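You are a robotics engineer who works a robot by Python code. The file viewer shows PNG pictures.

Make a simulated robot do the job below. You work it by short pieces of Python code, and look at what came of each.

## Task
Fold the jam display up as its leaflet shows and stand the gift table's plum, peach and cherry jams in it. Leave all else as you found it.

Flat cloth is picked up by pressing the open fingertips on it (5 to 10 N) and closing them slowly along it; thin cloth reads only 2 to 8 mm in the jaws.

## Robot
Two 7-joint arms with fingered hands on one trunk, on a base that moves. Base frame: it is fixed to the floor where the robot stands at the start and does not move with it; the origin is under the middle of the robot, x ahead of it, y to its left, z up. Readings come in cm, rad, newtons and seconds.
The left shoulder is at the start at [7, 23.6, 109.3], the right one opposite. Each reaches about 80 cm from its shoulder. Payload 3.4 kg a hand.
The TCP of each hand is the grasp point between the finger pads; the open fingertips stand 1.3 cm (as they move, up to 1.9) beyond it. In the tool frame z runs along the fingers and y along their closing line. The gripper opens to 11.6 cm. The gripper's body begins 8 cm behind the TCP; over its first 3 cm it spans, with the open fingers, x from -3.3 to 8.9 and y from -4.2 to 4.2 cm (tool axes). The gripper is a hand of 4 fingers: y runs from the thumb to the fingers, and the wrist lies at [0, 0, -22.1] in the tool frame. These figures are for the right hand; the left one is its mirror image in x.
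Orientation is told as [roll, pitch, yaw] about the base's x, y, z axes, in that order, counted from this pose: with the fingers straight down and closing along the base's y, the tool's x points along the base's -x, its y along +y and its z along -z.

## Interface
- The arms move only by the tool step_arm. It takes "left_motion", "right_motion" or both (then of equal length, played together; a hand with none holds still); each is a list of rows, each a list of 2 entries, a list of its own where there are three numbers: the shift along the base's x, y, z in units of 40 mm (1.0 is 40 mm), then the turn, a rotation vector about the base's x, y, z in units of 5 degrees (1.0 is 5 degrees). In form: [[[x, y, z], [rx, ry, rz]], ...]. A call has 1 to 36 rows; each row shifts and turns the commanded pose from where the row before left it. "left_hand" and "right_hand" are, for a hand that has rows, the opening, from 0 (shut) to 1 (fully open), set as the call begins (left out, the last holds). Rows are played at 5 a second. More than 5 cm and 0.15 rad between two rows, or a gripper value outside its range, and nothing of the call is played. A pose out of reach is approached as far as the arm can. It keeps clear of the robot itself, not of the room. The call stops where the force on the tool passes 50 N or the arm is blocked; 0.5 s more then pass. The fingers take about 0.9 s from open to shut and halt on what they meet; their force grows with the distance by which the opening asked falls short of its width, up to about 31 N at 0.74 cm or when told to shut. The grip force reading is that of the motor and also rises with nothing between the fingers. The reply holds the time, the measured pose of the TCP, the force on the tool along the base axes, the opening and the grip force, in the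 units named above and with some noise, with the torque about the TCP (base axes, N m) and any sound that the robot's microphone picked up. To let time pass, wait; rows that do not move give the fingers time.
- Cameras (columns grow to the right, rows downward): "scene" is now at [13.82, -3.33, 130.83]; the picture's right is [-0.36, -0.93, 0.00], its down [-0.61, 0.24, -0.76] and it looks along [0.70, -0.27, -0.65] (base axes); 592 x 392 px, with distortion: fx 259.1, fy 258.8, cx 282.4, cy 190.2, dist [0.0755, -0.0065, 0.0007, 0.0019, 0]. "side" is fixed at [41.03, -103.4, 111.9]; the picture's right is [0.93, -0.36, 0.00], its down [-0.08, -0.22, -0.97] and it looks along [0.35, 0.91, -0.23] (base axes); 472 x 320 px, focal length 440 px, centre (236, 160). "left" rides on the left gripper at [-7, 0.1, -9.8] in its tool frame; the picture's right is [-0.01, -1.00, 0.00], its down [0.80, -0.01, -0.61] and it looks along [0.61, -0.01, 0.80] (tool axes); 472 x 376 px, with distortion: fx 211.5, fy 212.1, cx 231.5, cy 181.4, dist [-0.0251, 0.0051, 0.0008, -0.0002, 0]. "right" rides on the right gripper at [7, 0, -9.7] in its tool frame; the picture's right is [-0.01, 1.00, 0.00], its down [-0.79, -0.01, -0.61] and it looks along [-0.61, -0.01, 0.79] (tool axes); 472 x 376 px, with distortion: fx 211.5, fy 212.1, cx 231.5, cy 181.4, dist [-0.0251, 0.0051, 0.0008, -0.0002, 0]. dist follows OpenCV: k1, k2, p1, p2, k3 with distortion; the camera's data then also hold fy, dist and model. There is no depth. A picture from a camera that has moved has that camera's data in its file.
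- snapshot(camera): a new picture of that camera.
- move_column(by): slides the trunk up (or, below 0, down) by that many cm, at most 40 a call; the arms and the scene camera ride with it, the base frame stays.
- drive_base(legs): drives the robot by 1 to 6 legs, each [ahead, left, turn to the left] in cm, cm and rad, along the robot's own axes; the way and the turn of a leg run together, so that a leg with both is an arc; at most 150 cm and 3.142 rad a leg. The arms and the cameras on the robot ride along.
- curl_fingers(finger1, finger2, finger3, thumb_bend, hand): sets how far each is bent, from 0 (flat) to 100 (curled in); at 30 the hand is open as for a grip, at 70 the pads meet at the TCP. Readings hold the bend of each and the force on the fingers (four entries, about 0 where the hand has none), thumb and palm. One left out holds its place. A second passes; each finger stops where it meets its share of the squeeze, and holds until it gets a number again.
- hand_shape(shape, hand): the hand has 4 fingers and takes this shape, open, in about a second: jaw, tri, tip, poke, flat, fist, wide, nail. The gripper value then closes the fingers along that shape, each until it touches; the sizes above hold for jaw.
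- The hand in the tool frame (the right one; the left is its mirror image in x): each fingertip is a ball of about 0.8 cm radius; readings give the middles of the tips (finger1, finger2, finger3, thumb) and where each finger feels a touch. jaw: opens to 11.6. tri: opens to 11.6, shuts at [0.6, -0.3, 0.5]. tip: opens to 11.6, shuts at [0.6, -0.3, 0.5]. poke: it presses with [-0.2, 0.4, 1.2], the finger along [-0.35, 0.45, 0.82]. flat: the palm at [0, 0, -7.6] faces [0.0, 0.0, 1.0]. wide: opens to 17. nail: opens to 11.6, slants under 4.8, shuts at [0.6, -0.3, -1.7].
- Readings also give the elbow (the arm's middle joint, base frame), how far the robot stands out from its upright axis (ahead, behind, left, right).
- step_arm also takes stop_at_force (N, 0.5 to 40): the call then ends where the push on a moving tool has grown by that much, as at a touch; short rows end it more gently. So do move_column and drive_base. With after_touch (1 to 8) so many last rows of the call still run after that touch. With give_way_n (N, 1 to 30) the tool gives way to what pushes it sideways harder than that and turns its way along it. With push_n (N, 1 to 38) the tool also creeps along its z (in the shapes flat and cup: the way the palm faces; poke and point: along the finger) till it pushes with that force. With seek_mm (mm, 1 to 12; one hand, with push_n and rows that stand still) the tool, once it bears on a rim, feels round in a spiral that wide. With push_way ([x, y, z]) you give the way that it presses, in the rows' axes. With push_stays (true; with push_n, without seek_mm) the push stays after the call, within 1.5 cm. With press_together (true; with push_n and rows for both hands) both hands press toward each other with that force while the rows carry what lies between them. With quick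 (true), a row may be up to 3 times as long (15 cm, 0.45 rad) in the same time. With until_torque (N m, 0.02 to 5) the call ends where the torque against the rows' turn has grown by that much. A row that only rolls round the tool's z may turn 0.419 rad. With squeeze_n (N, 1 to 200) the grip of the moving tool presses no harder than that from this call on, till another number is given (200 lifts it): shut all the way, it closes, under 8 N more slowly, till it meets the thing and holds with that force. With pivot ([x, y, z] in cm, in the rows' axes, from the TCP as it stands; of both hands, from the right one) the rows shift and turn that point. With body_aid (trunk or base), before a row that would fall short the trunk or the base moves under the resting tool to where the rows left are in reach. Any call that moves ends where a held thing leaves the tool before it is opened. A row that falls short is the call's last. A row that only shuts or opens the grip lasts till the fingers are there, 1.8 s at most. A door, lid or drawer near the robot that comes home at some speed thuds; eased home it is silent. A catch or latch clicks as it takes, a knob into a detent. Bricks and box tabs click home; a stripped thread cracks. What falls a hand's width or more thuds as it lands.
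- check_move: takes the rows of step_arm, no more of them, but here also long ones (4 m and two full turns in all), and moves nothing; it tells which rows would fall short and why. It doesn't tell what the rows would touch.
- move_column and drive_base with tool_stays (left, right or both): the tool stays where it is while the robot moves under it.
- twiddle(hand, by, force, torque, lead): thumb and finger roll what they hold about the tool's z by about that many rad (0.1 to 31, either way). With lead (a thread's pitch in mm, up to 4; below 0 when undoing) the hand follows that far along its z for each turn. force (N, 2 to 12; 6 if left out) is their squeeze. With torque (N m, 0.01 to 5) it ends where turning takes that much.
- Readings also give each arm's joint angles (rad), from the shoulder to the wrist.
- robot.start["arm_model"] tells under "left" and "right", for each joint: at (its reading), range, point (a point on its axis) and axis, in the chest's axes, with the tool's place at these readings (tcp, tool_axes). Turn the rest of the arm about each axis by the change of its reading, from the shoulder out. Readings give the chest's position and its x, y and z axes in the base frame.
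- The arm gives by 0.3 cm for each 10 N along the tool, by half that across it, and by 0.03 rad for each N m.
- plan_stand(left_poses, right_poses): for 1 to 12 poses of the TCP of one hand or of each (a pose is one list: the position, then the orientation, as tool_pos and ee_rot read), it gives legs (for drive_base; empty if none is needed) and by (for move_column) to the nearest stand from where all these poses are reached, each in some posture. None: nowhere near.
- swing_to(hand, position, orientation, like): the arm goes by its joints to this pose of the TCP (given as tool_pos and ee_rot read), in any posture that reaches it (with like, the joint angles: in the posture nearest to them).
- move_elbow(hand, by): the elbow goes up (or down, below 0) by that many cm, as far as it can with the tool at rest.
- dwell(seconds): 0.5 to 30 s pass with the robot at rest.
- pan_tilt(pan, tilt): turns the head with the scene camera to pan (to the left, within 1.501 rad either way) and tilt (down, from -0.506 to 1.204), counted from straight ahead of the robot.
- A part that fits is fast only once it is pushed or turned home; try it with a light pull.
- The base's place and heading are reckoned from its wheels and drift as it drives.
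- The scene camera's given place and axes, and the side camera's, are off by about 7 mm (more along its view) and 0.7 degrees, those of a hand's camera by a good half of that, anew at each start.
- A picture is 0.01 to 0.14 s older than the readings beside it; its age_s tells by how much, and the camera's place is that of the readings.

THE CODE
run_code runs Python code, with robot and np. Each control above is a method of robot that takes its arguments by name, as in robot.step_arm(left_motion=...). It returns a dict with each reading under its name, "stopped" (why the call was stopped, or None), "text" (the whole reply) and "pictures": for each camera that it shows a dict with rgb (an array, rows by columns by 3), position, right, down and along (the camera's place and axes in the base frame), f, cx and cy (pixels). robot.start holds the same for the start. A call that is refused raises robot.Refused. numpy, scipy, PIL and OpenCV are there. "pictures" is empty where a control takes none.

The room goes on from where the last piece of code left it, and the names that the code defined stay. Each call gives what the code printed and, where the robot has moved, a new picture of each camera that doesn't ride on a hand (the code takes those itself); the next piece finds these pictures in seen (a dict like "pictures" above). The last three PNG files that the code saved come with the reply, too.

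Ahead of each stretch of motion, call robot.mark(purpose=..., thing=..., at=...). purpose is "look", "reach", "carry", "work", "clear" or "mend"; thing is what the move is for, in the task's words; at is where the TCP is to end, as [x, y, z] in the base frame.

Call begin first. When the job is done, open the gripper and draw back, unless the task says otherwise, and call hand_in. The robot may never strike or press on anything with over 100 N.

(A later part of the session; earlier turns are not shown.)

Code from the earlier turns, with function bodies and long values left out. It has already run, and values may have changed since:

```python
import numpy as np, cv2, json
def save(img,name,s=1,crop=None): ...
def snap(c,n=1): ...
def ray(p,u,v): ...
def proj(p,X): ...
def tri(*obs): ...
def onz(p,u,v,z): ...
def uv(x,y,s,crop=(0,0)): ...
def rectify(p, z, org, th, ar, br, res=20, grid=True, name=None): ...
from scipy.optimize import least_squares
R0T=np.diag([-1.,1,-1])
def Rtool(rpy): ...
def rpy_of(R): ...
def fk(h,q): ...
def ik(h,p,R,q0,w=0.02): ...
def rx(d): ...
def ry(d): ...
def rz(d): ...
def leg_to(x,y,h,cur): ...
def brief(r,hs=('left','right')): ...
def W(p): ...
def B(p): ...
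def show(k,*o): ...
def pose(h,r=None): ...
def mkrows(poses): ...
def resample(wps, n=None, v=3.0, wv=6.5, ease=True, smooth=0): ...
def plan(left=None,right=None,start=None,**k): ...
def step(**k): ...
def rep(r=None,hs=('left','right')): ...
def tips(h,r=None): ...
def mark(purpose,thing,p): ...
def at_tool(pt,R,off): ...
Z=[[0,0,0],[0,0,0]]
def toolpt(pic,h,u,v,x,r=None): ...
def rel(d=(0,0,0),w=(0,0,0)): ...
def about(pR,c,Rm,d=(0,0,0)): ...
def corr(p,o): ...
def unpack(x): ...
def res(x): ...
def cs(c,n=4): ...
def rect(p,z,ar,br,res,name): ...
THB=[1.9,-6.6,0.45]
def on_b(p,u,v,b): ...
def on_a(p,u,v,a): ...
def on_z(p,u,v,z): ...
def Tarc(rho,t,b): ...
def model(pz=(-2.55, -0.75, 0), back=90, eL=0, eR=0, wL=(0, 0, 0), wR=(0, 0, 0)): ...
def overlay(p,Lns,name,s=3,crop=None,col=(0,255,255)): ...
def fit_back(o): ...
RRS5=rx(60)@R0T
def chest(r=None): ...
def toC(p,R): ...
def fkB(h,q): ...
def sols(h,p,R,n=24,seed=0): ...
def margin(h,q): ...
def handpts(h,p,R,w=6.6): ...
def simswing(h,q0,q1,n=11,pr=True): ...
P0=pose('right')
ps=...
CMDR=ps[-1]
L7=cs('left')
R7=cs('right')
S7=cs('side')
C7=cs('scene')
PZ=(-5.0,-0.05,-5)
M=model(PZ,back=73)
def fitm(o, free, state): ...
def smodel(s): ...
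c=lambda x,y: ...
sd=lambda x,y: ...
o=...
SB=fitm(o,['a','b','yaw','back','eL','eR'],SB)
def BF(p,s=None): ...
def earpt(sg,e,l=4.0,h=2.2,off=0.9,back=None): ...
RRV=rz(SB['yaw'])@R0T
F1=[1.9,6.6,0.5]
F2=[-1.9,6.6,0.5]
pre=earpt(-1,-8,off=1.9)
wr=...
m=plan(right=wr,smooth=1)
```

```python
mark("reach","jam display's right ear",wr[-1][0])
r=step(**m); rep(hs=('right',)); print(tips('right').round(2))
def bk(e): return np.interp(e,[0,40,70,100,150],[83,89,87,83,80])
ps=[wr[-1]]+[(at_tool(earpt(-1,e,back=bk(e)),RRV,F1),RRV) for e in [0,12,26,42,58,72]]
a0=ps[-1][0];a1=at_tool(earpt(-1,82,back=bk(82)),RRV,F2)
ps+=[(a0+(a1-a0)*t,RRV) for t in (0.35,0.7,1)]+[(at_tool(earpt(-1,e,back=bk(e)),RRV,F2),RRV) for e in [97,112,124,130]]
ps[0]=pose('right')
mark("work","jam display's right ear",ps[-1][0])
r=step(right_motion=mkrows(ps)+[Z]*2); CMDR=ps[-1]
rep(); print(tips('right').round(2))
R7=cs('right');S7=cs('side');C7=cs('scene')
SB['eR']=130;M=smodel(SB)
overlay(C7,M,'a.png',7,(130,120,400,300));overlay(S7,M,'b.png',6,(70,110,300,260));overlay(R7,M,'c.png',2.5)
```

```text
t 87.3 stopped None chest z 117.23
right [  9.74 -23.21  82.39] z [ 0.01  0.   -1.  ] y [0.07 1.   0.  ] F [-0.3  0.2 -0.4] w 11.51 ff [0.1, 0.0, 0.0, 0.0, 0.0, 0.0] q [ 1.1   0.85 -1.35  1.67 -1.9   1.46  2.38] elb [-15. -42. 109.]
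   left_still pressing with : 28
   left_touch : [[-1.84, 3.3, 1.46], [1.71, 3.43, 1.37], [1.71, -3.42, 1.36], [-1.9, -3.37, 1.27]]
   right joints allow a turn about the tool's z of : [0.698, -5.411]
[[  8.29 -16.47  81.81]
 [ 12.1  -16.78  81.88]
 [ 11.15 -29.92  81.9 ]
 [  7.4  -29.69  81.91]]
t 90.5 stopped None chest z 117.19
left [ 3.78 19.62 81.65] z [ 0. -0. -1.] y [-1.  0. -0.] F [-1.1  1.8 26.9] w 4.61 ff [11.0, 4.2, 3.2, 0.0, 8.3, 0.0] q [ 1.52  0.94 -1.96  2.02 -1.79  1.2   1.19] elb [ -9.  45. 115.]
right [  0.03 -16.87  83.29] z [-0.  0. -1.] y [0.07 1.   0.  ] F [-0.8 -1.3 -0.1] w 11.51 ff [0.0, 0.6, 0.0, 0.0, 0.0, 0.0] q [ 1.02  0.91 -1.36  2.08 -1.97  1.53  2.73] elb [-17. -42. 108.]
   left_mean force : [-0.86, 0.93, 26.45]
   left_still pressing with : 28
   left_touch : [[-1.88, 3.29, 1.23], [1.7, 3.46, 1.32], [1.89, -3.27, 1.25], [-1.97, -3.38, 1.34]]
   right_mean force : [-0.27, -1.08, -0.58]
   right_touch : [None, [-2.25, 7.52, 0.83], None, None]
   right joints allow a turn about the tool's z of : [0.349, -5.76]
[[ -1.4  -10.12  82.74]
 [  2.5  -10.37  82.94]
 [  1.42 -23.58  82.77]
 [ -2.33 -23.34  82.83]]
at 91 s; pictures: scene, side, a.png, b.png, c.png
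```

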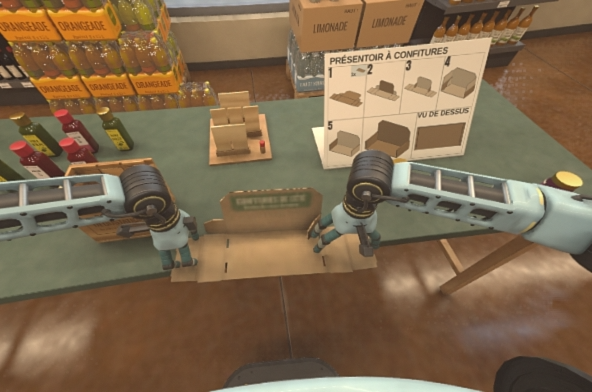

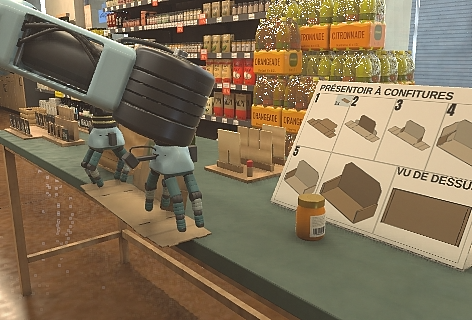

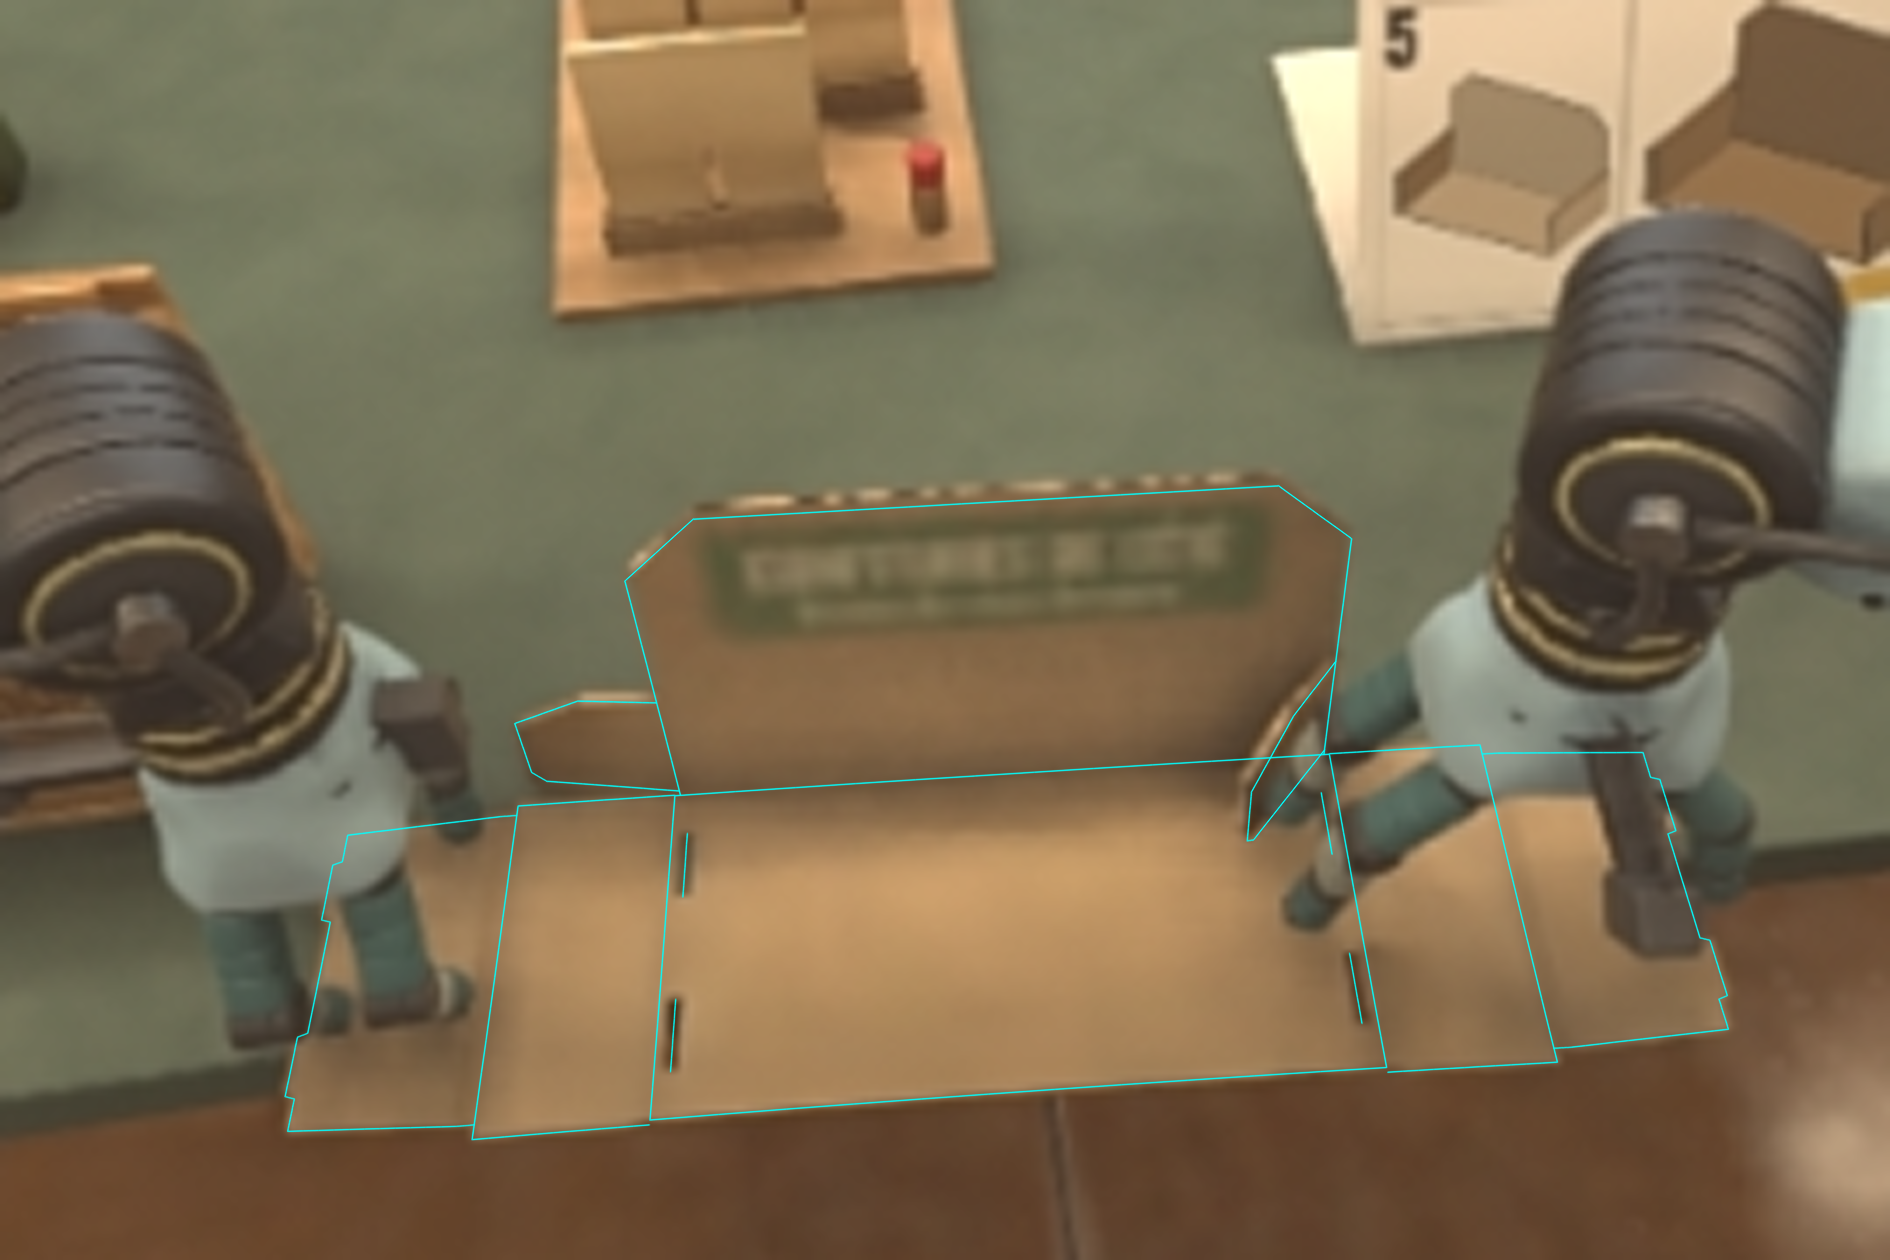

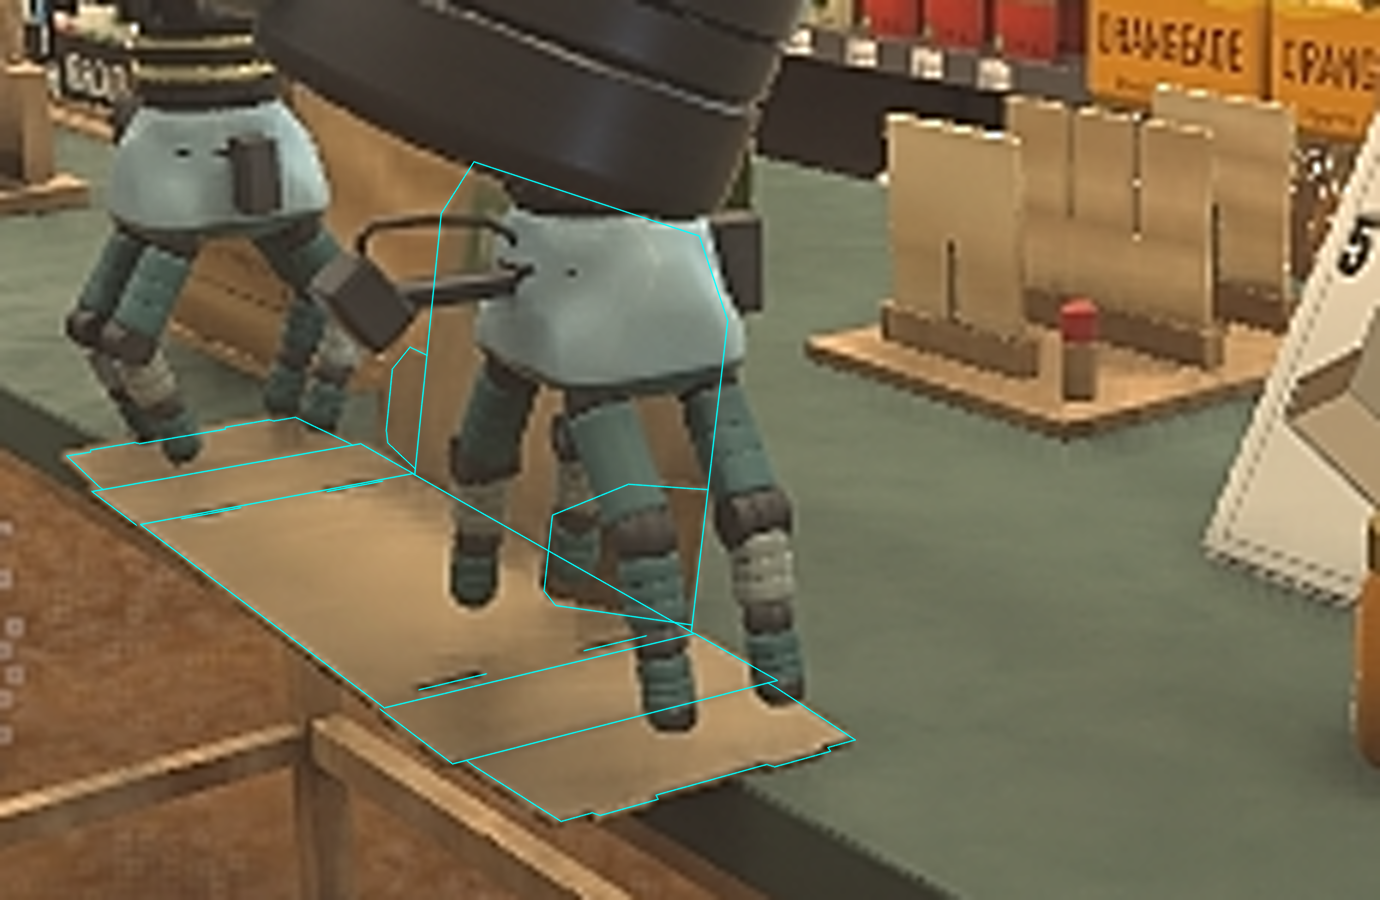

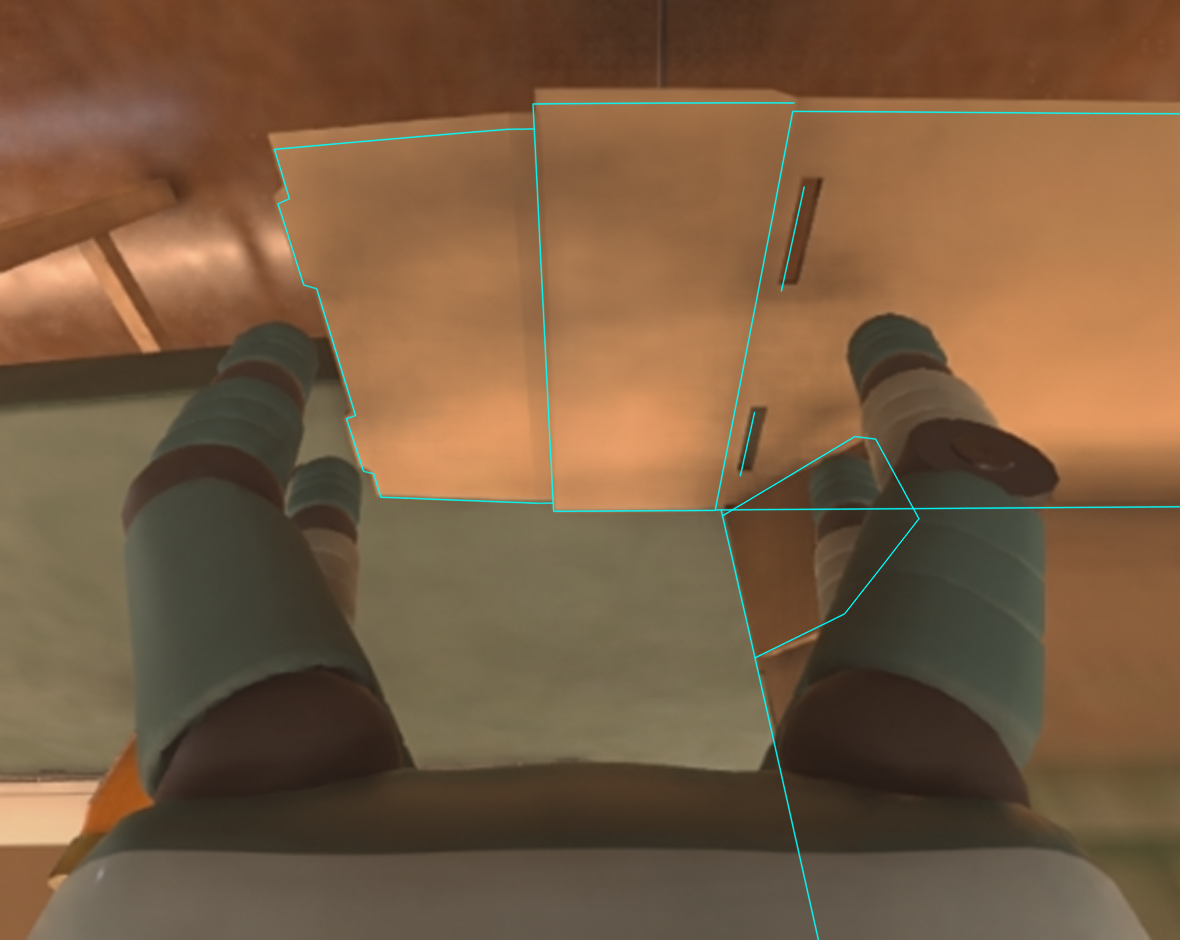

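```python
ps=[CMDR]+[(at_tool(earpt(-1,e,back=bk(e)),RRV,F2),RRV) for e in [137,144,149]]
mark("work","jam display's right ear",ps[-1][0])
r=step(right_motion=mkrows(ps)+[Z]*2); CMDR=ps[-1]
rep(hs=('right',))
ps=[CMDR]+[(at_tool(earpt(-1,e,back=bk(e)),RRV,F2),RRV) for e in [138,120,100,82]]
a0=ps[-1][0]
tgt=at_tool([-7.3,-10.0,80.1],R0T,F2)
rest=resample([ps[-1],(a0+[-2.5,-1.5,0.3],RRV),(tgt+[0,-0.5,3],R0T),(tgt,R0T)],smooth=1,v=2.6)
ps+=rest[1:]
mark("mend","jam display",tgt)
r=step(right_motion=mkrows(ps)); CMDR=ps[-1]
rep(hs=('right',)); print(tips('right').round(2))
R7=cs('right');S7=cs('side');C7=cs('scene')
SB['eR']=82;M=smodel(SB)
overlay(C7,M,'a.png',7,(130,120,400,300));overlay(S7,M,'b.png',6,(70,110,300,260));overlay(R7,M,'c.png',2.5)
```

```text
t 91.6 stopped None chest z 117.19
right [  1.02 -15.81  83.25] z [-0.  0. -1.] y [0.07 1.   0.  ] F [-0.5 -0.1  0.8] w 11.51 ff [0.0, 0.5, 0.0, 0.1, 0.0, 0.0] q [ 1.03  0.86 -1.36  2.04 -1.97  1.54  2.73] elb [-15. -42. 108.]
   left_mean force : [-0.86, 0.77, 27.24]
   left_still pressing with : 28
   left_touch : [[-1.88, 3.3, 1.35], [1.64, 3.47, 1.38], [1.71, -3.41, 1.39], [-1.9, -3.42, 1.41]]
   right_mean force : [-0.26, -0.29, -0.07]
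   right_touch : [None, [-2.29, 7.41, 1.02], None, None]
   right joints allow a turn about the tool's z of : [0.524, -5.76]
t 94.7 stopped None chest z 117.4
right [ -9.39 -16.52  80.52] z [-0. -0. -1.] y [ 0.  1. -0.] F [ 0.3 -0.6  0.1] w 11.53 ff [0.1, 0.0, 0.1, 0.0, 0.0, 0.0] q [ 0.88  1.04 -1.47  2.37 -2.17  1.48  2.85] elb [-20. -45. 107.]
   left_still pressing with : 28
   left_touch : [[-1.96, 3.48, 1.33], [1.83, 3.22, 1.37], None, [-1.66, -3.24, 1.41]]
   right joints allow a turn about the tool's z of : [0.175, -6.109]
[[-11.31  -9.9   79.94]
 [ -7.49  -9.9   80.04]
 [ -7.5  -23.11  80.03]
 [-11.26 -23.15  80.08]]
at 95 s; pictures: scene, side, a.png, b.png, c.png
```

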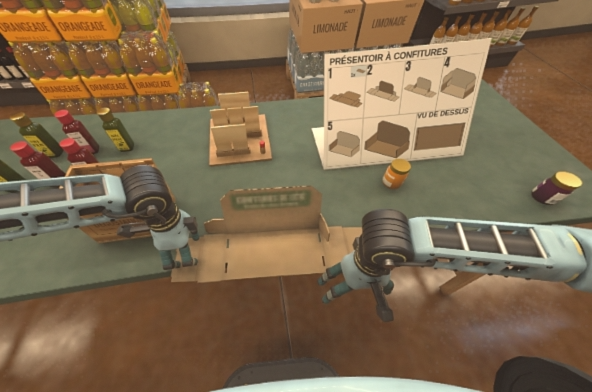

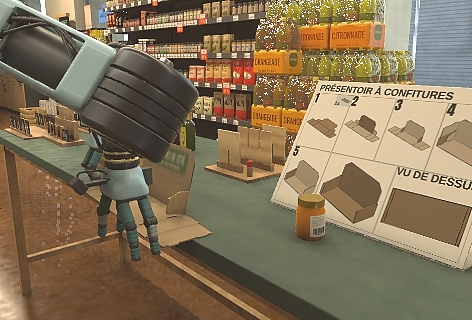

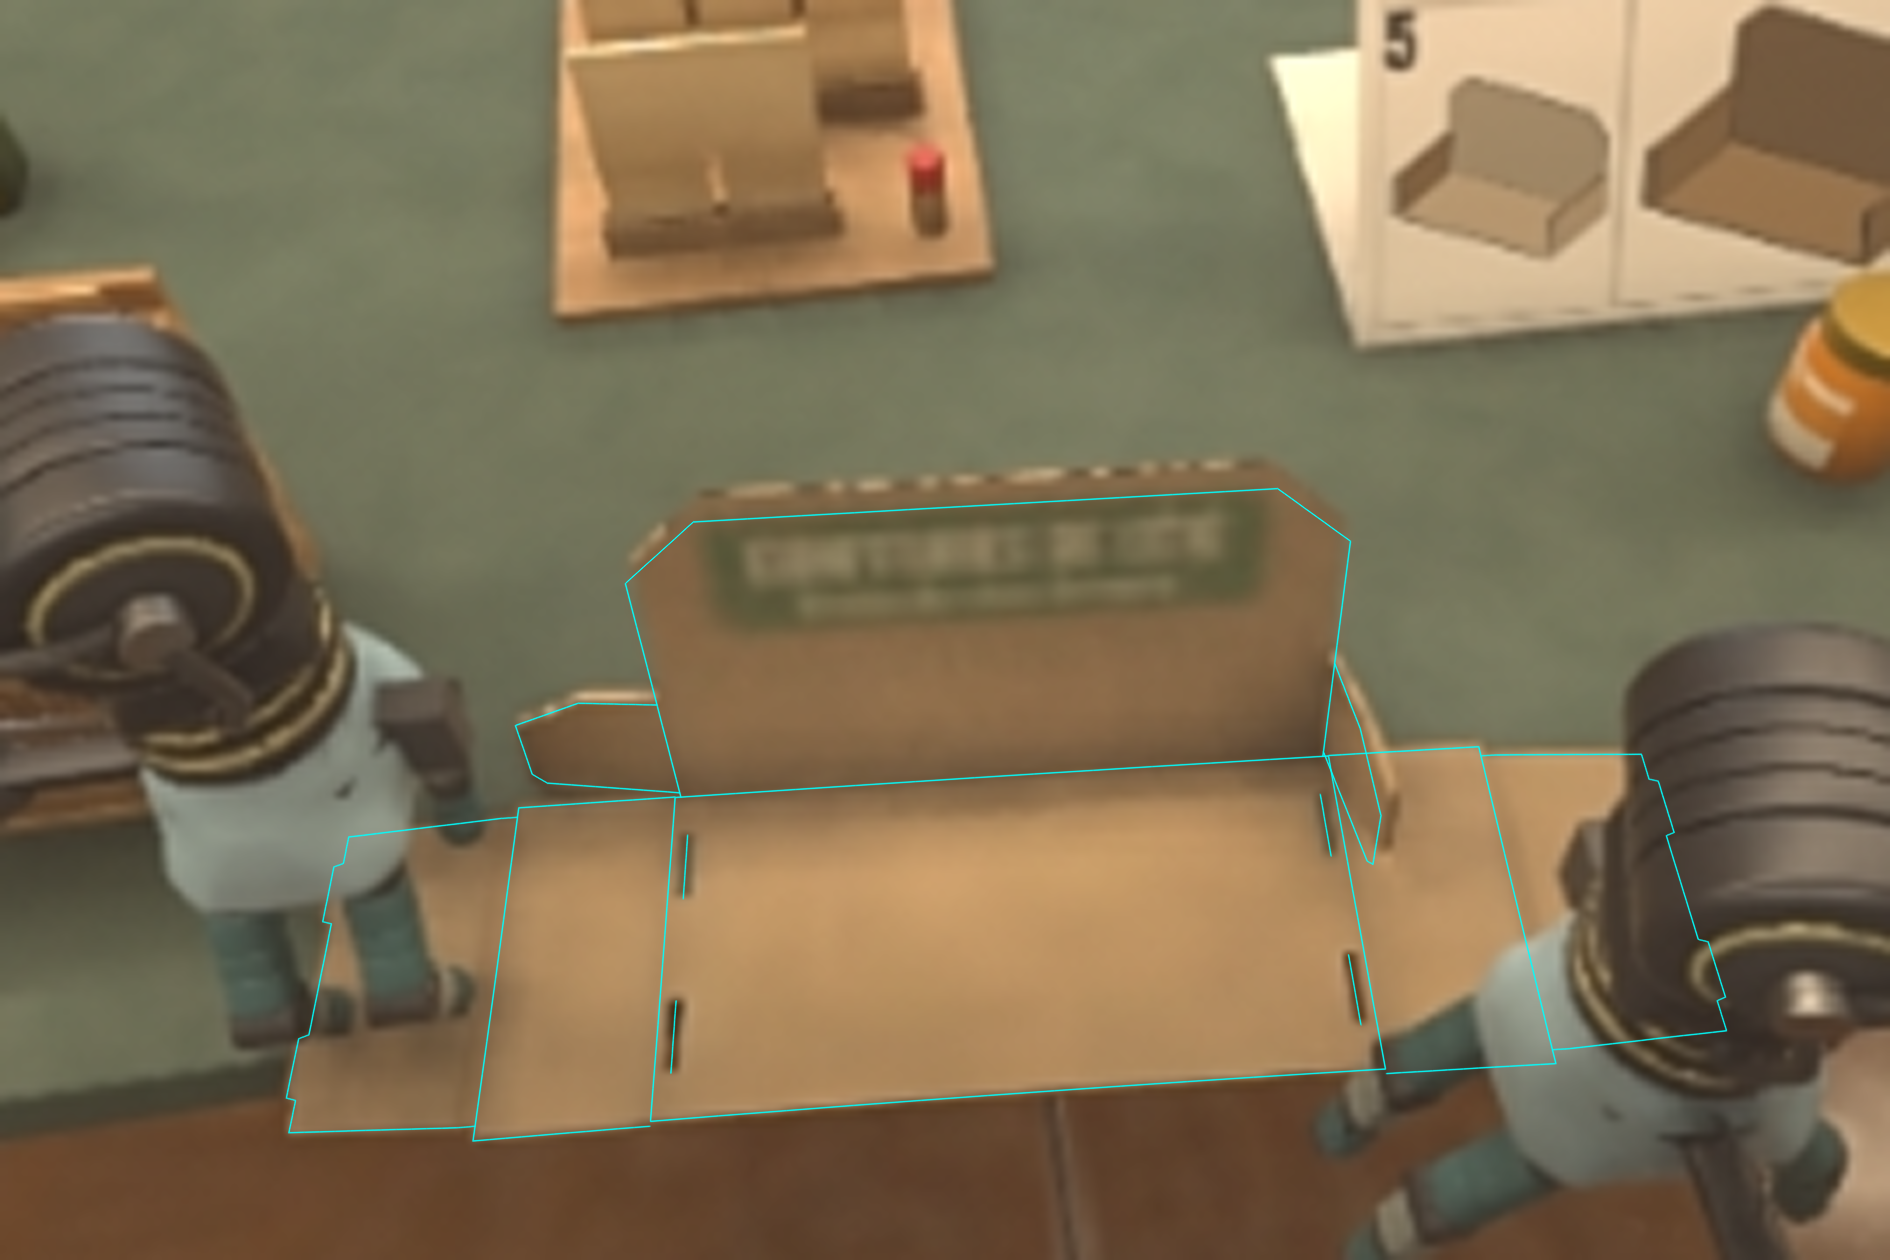

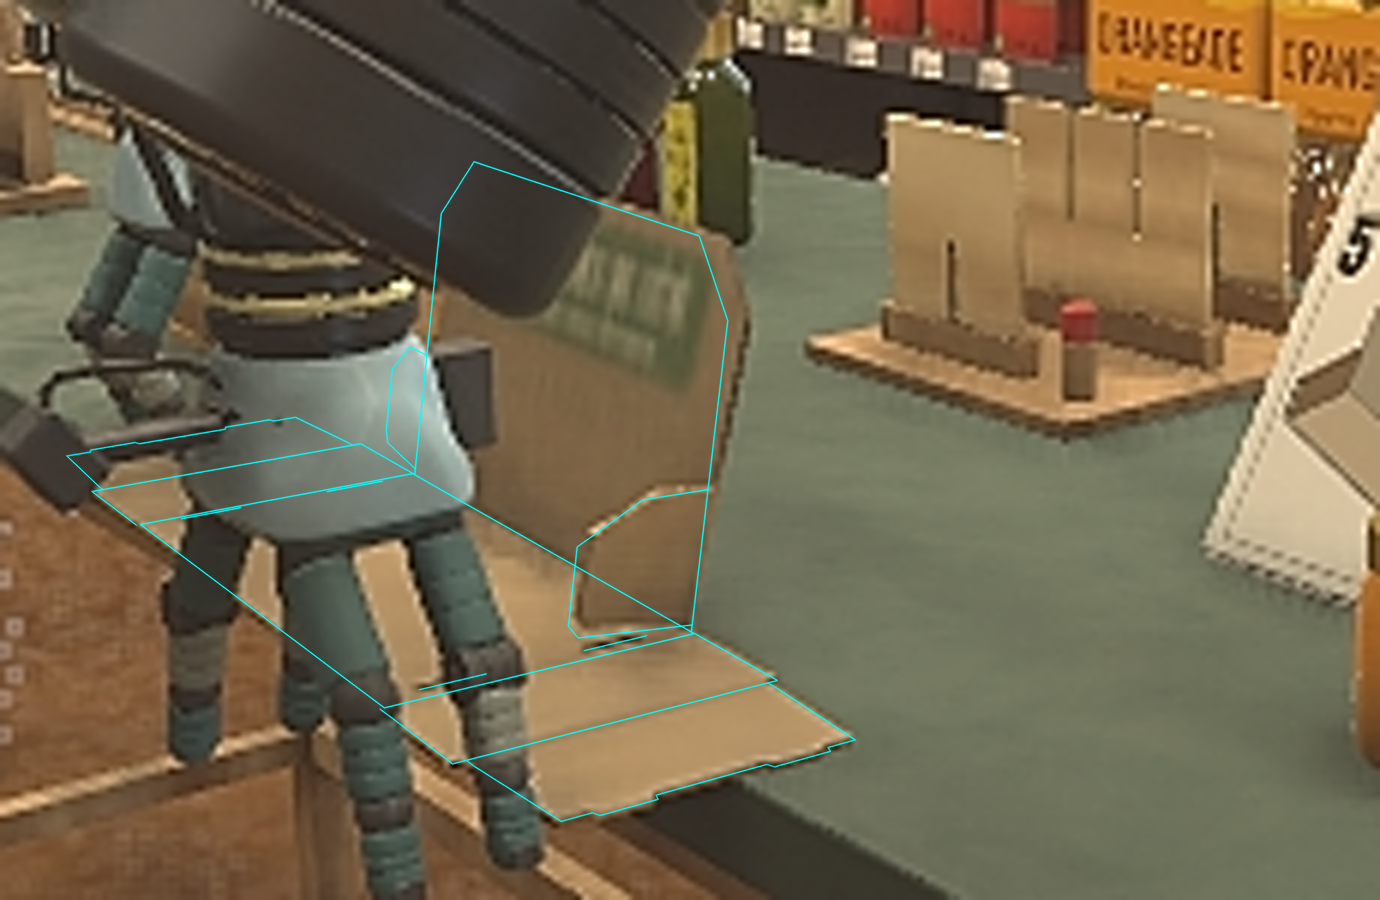

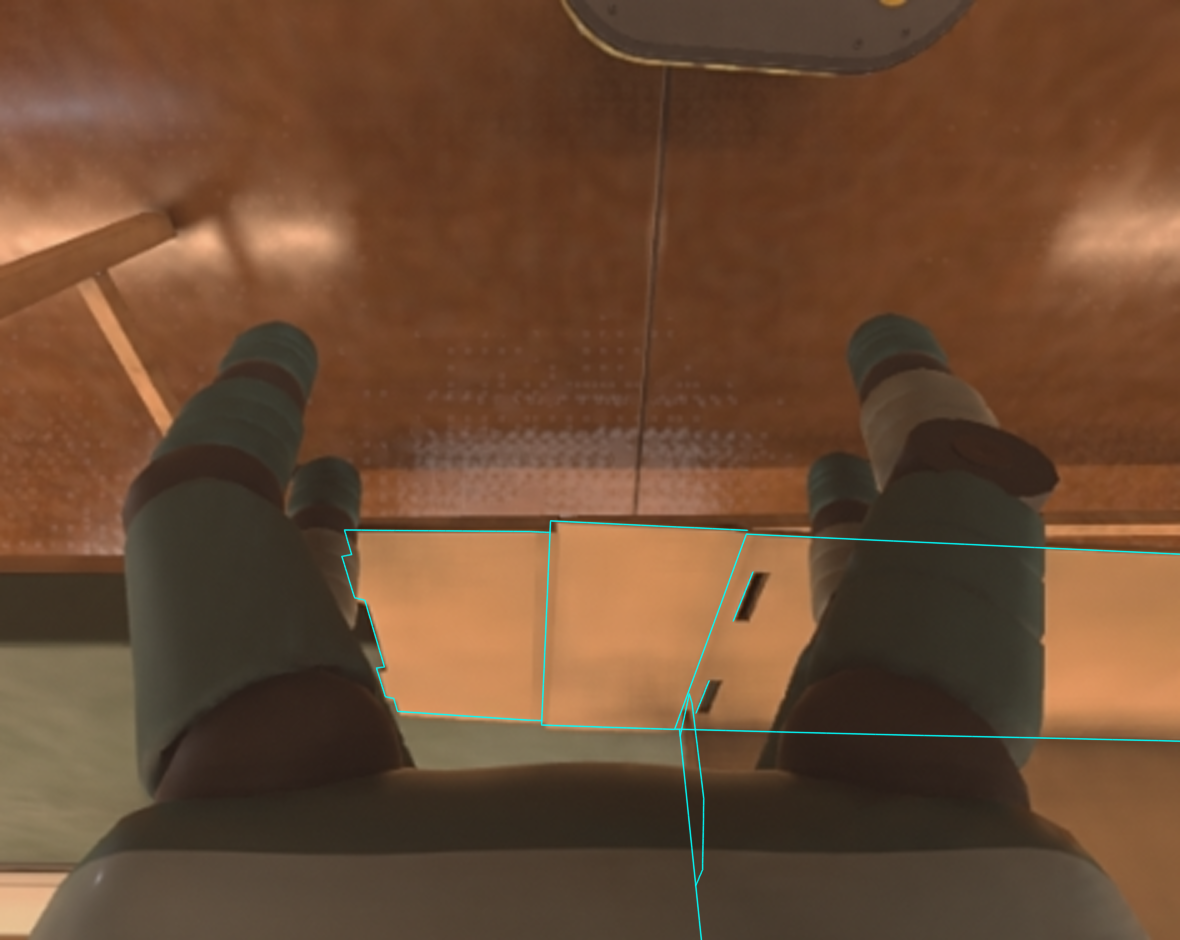

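```python
p0=pose('right')[0]
ps=[(p0,R0T)]+[(at_tool(x,R0T,F2),R0T) for x in [[-7.0,-8.8,79.75],[-6.3,-8.5,79.7],[-5.5,-8.5,79.7],[-4.7,-8.5,79.7],[-4.1,-8.5,79.7],[-3.8,-8.5,79.7]]]
mark("mend","jam display",ps[-1][0])
r=step(right_motion=mkrows(ps)+[Z]*1); CMDR=ps[-1]
rep(hs=('right',))
hold=np.array([2.9,-4.7,82.5])
wr=[(CMDR[0]+[-0.5,0.3,2.2],R0T),(CMDR[0]+[0.8,2.5,3.9],R0T),(hold+[-1.5,-1.0,1.3],R0T),(hold,R0T)]
mark("reach","jam display",hold)
r=step(**plan(right=wr,start={'right':CMDR},smooth=1),right_hand=0.39)
rep(hs=('right',)); print(tips('right').round(2))
R7=cs('right');S7=cs('side');C7=cs('scene')
SB.update(a=-3.1,b=-0.7,yaw=0,back=75,eR=75);M=smodel(SB)
overlay(C7,M,'a.png',7,(130,120,400,300));overlay(S7,M,'b.png',6,(70,110,300,260));overlay(R7,M,'c.png',2.5)
```

```text
t 96.7 stopped None chest z 117.4
right [ -5.7  -15.27  80.19] z [ 0. -0. -1.] y [-0.  1. -0.] F [-2.  -2.5 -0.7] w 11.5 ff [0.0, 2.7, 0.1, 0.0, 0.0, 0.1] q [ 0.91  0.93 -1.44  2.23 -2.13  1.49  2.8 ] elb [-18. -43. 106.]
   left_still pressing with : 28
   left_touch : [[-1.94, 3.4, 1.29], [1.69, 3.11, 1.26], [1.78, -3.37, 1.38], [-2.05, -3.26, 1.34]]
   right_touch : [None, [-2.47, 6.46, 0.04], None, None]
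   right joints allow a turn about the tool's z of : [0.175, -5.934]
t 98.9 stopped None chest z 117.23
right [ 2.9  -4.83 82.53] z [-0. -0. -1.] y [ 0.  1. -0.] F [0.  0.  0.6] w 4.38 ff [0.0, 0.1, 0.1, 0.0, 0.0, 0.0] q [ 1.06  0.46 -1.41  1.81 -2.03  1.61  2.82] elb [ -9. -32. 105.]
   left_still pressing with : 28
   left_touch : [[-1.9, 3.43, 1.28], [1.8, 3.63, 1.27], [1.88, -3.29, 1.25], [-1.91, -3.36, 1.2]]
   right joints allow a turn about the tool's z of : [0.524, -5.934]
[[ 0.99 -1.82 81.99]
 [ 4.79 -1.82 82.05]
 [ 4.78 -7.87 82.01]
 [ 1.1  -7.82 82.05]]
at 99 s; pictures: scene, side, a.png, b.png, c.png
```

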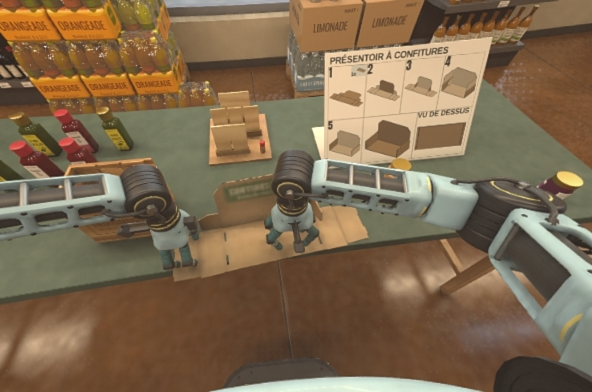

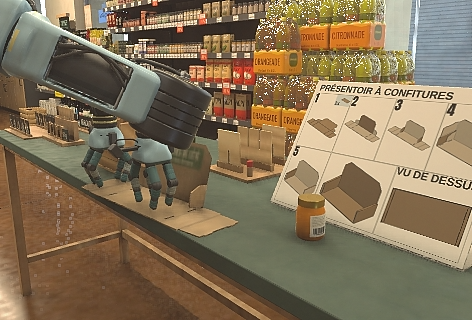

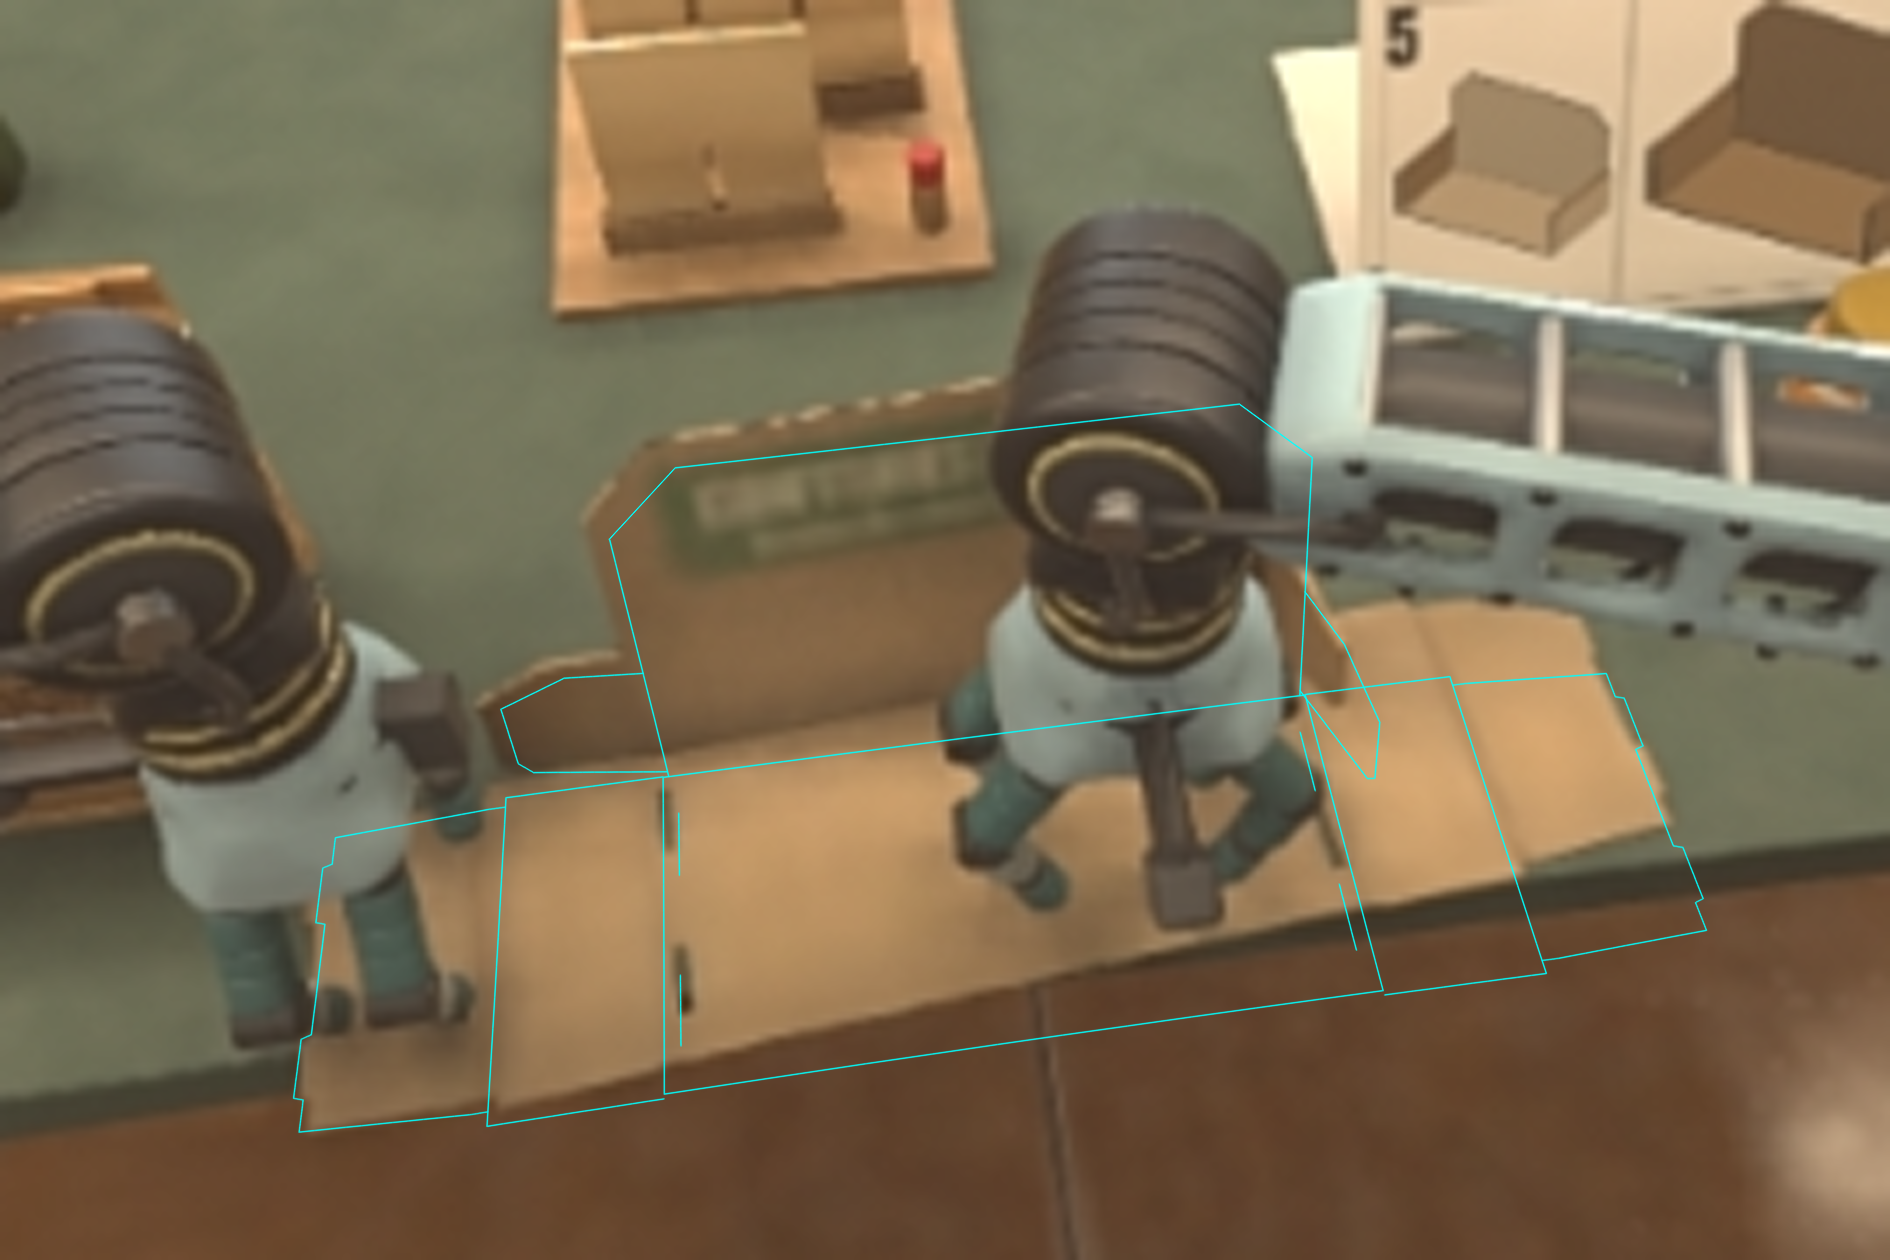

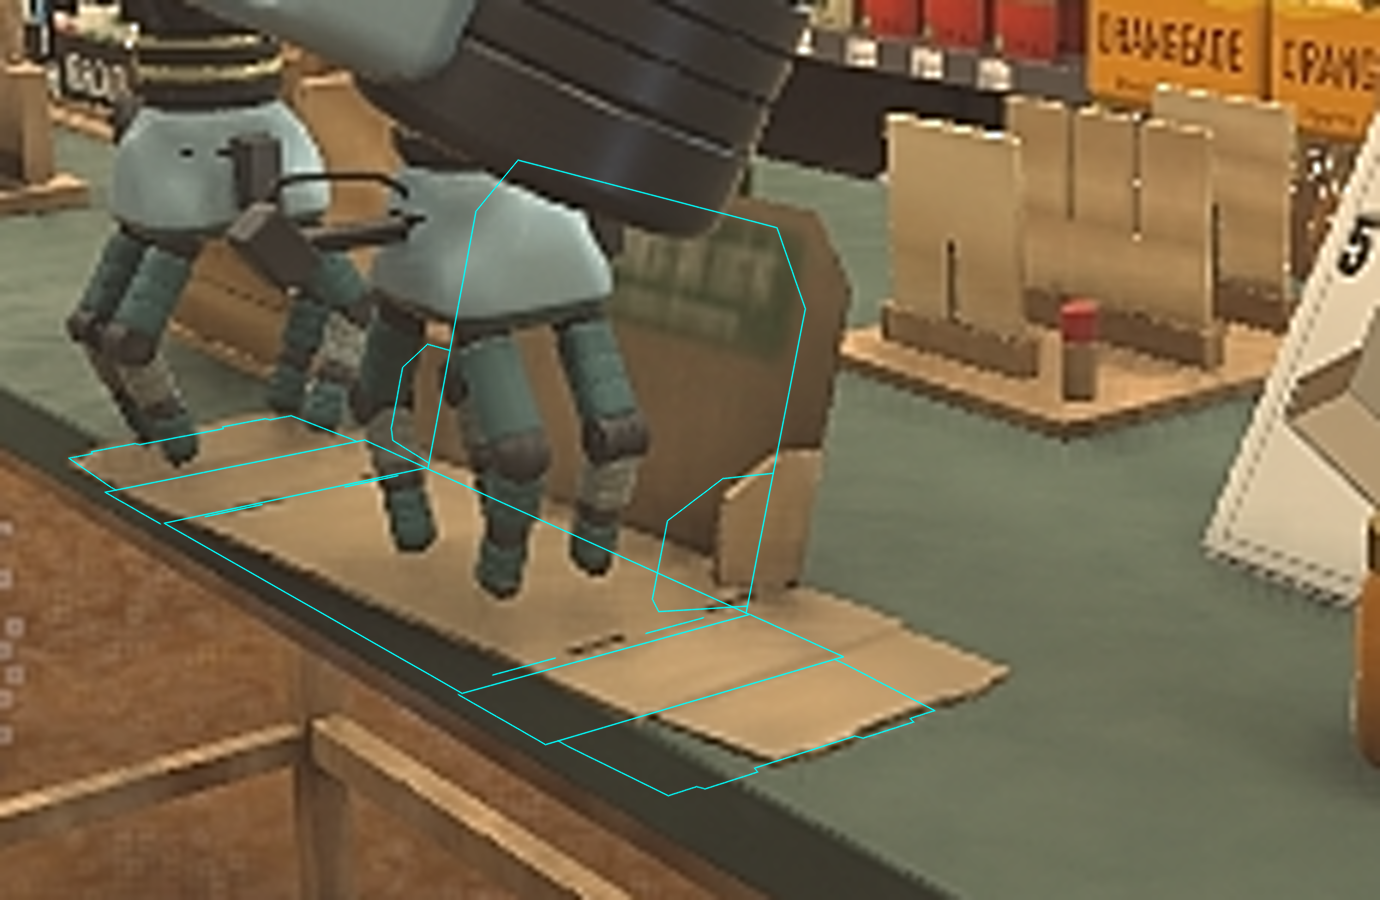

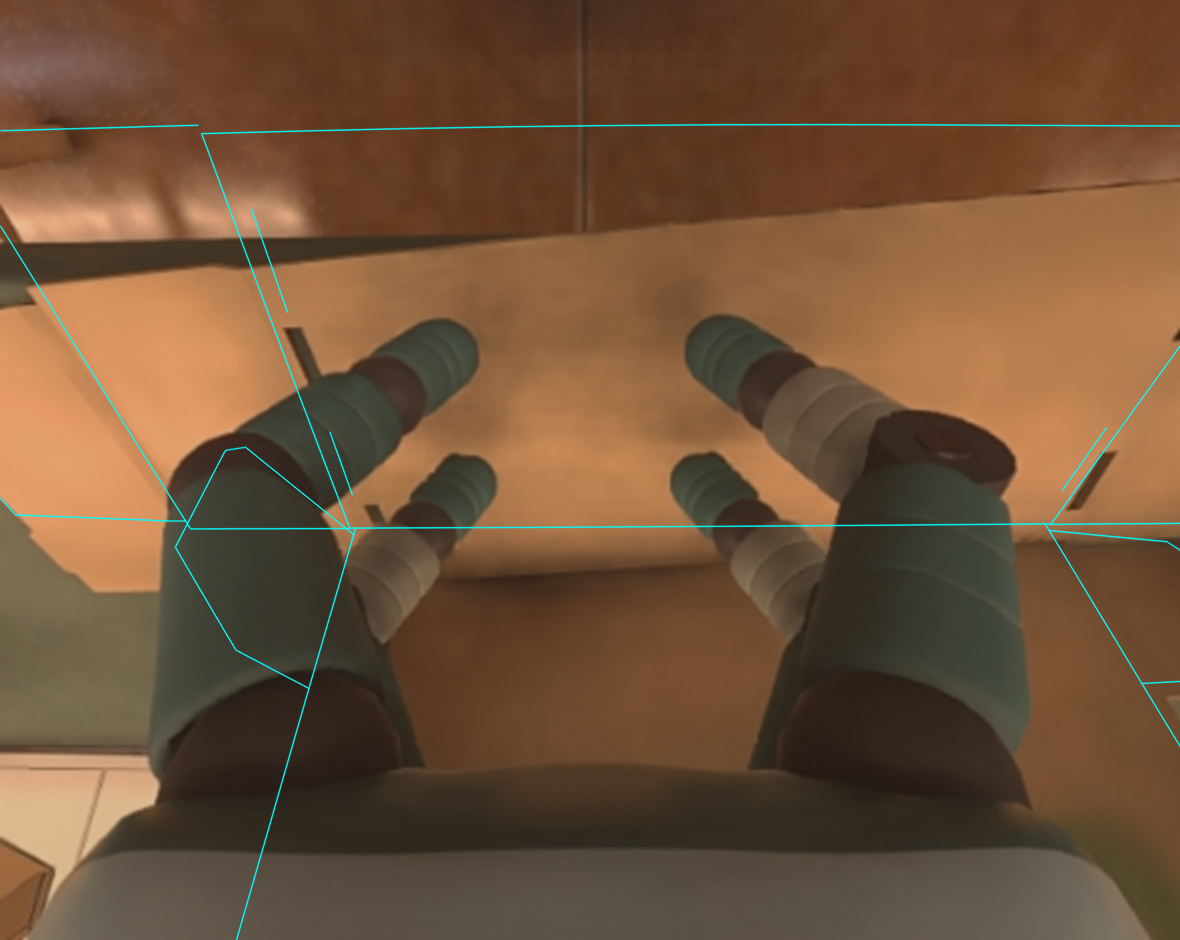

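```python
mark("work","jam display",[2.9,-4.8,81.6])
r=step(right_motion=[Z]*9,push_n=25,push_way=[0,0,-1],push_stays=True)
rep(); print(tips('right').round(2))
R7=cs('right');S7=cs('side');C7=cs('scene');L7=cs('left')
o=[(C7,'slotL2',(0,1),c(683,979)),(C7,'slotL8',(0,1),c(667,818)),(C7,'outR',1,c(1526,872)),(C7,'inR',2,c(1669,824)),(C7,'inR',11,c(1580,617)),(C7,'inL',2,c(310,1133)),(C7,'back',2,c(648,441)),(C7,'back',1,c(583,514)),(C7,'earL',2,c(480,703)),(C7,'earR',2,c(1343,660)),
(S7,'slotR2',(0,1),sd(596,644)),(S7,'inR',2,sd(772,760)),(S7,'inR',11,sd(1009,668)),(S7,'back',4,sd(850,290)),(S7,'back',3,sd(815,210)),(S7,'earR',2,sd(724,498))]
SB=fitm(o,['a','b','yaw','back','eL','eR'],SB);M=smodel(SB)
overlay(C7,M,'a.png',7,(130,120,400,300));overlay(L7,M,'b.png',2.5);overlay(R7,M,'c.png',2.5)
```

```text
t 101.2 stopped None chest z 117.29
left [ 3.72 19.63 81.55] z [ 0.   -0.01 -1.  ] y [-1.  0. -0.] F [ 1.1 -0.8 27.2] w 4.44 ff [11.7, 5.3, 6.7, 0.1, 2.9, 0.1] q [ 1.52  0.94 -1.96  2.02 -1.79  1.2   1.19] elb [ -9.  45. 115.]
right [ 2.9 -4.7 81.6] z [ 0. -0. -1.] y [-0.  1. -0.] F [ 0.4 -2.2 25.4] w 4.48 ff [8.2, 5.1, 2.1, 0.0, 9.4, 0.0] q [ 1.04  0.45 -1.42  1.78 -2.05  1.59  2.8 ] elb [ -9. -33. 105.]
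   left_mean force : [1.81, -0.22, 27.11]
   left_still pressing with : 28
   left_touch : [[-2.06, 3.29, 1.23], [1.76, 3.31, 1.37], [1.81, -3.38, 1.22], [-1.87, -3.15, 1.25]]
   right_mean force : [0.55, -1.21, 17.92]
   right_still pressing with : 25
   right_touch : [[1.89, 3.16, 1.27], [-1.8, 3.34, 1.24], [-1.82, -3.33, 1.42], [1.76, -3.29, 1.32]]
   right joints allow a turn about the tool's z of : [0.698, -5.934]
[[ 0.99 -1.68 81.23]
 [ 4.76 -1.72 81.22]
 [ 4.78 -7.87 81.08]
 [ 0.95 -7.73 81.16]]
{'a': np.float64(-1.34), 'b': np.float64(-1.01), 'yaw': np.float64(4.56), 'back': np.float64(75.02), 'eL': np.float64(-7.34), 'eR': np.float64(78.37)} rms 0.99
at 101 s; pictures: scene, side, a.png, b.png, c.png
```

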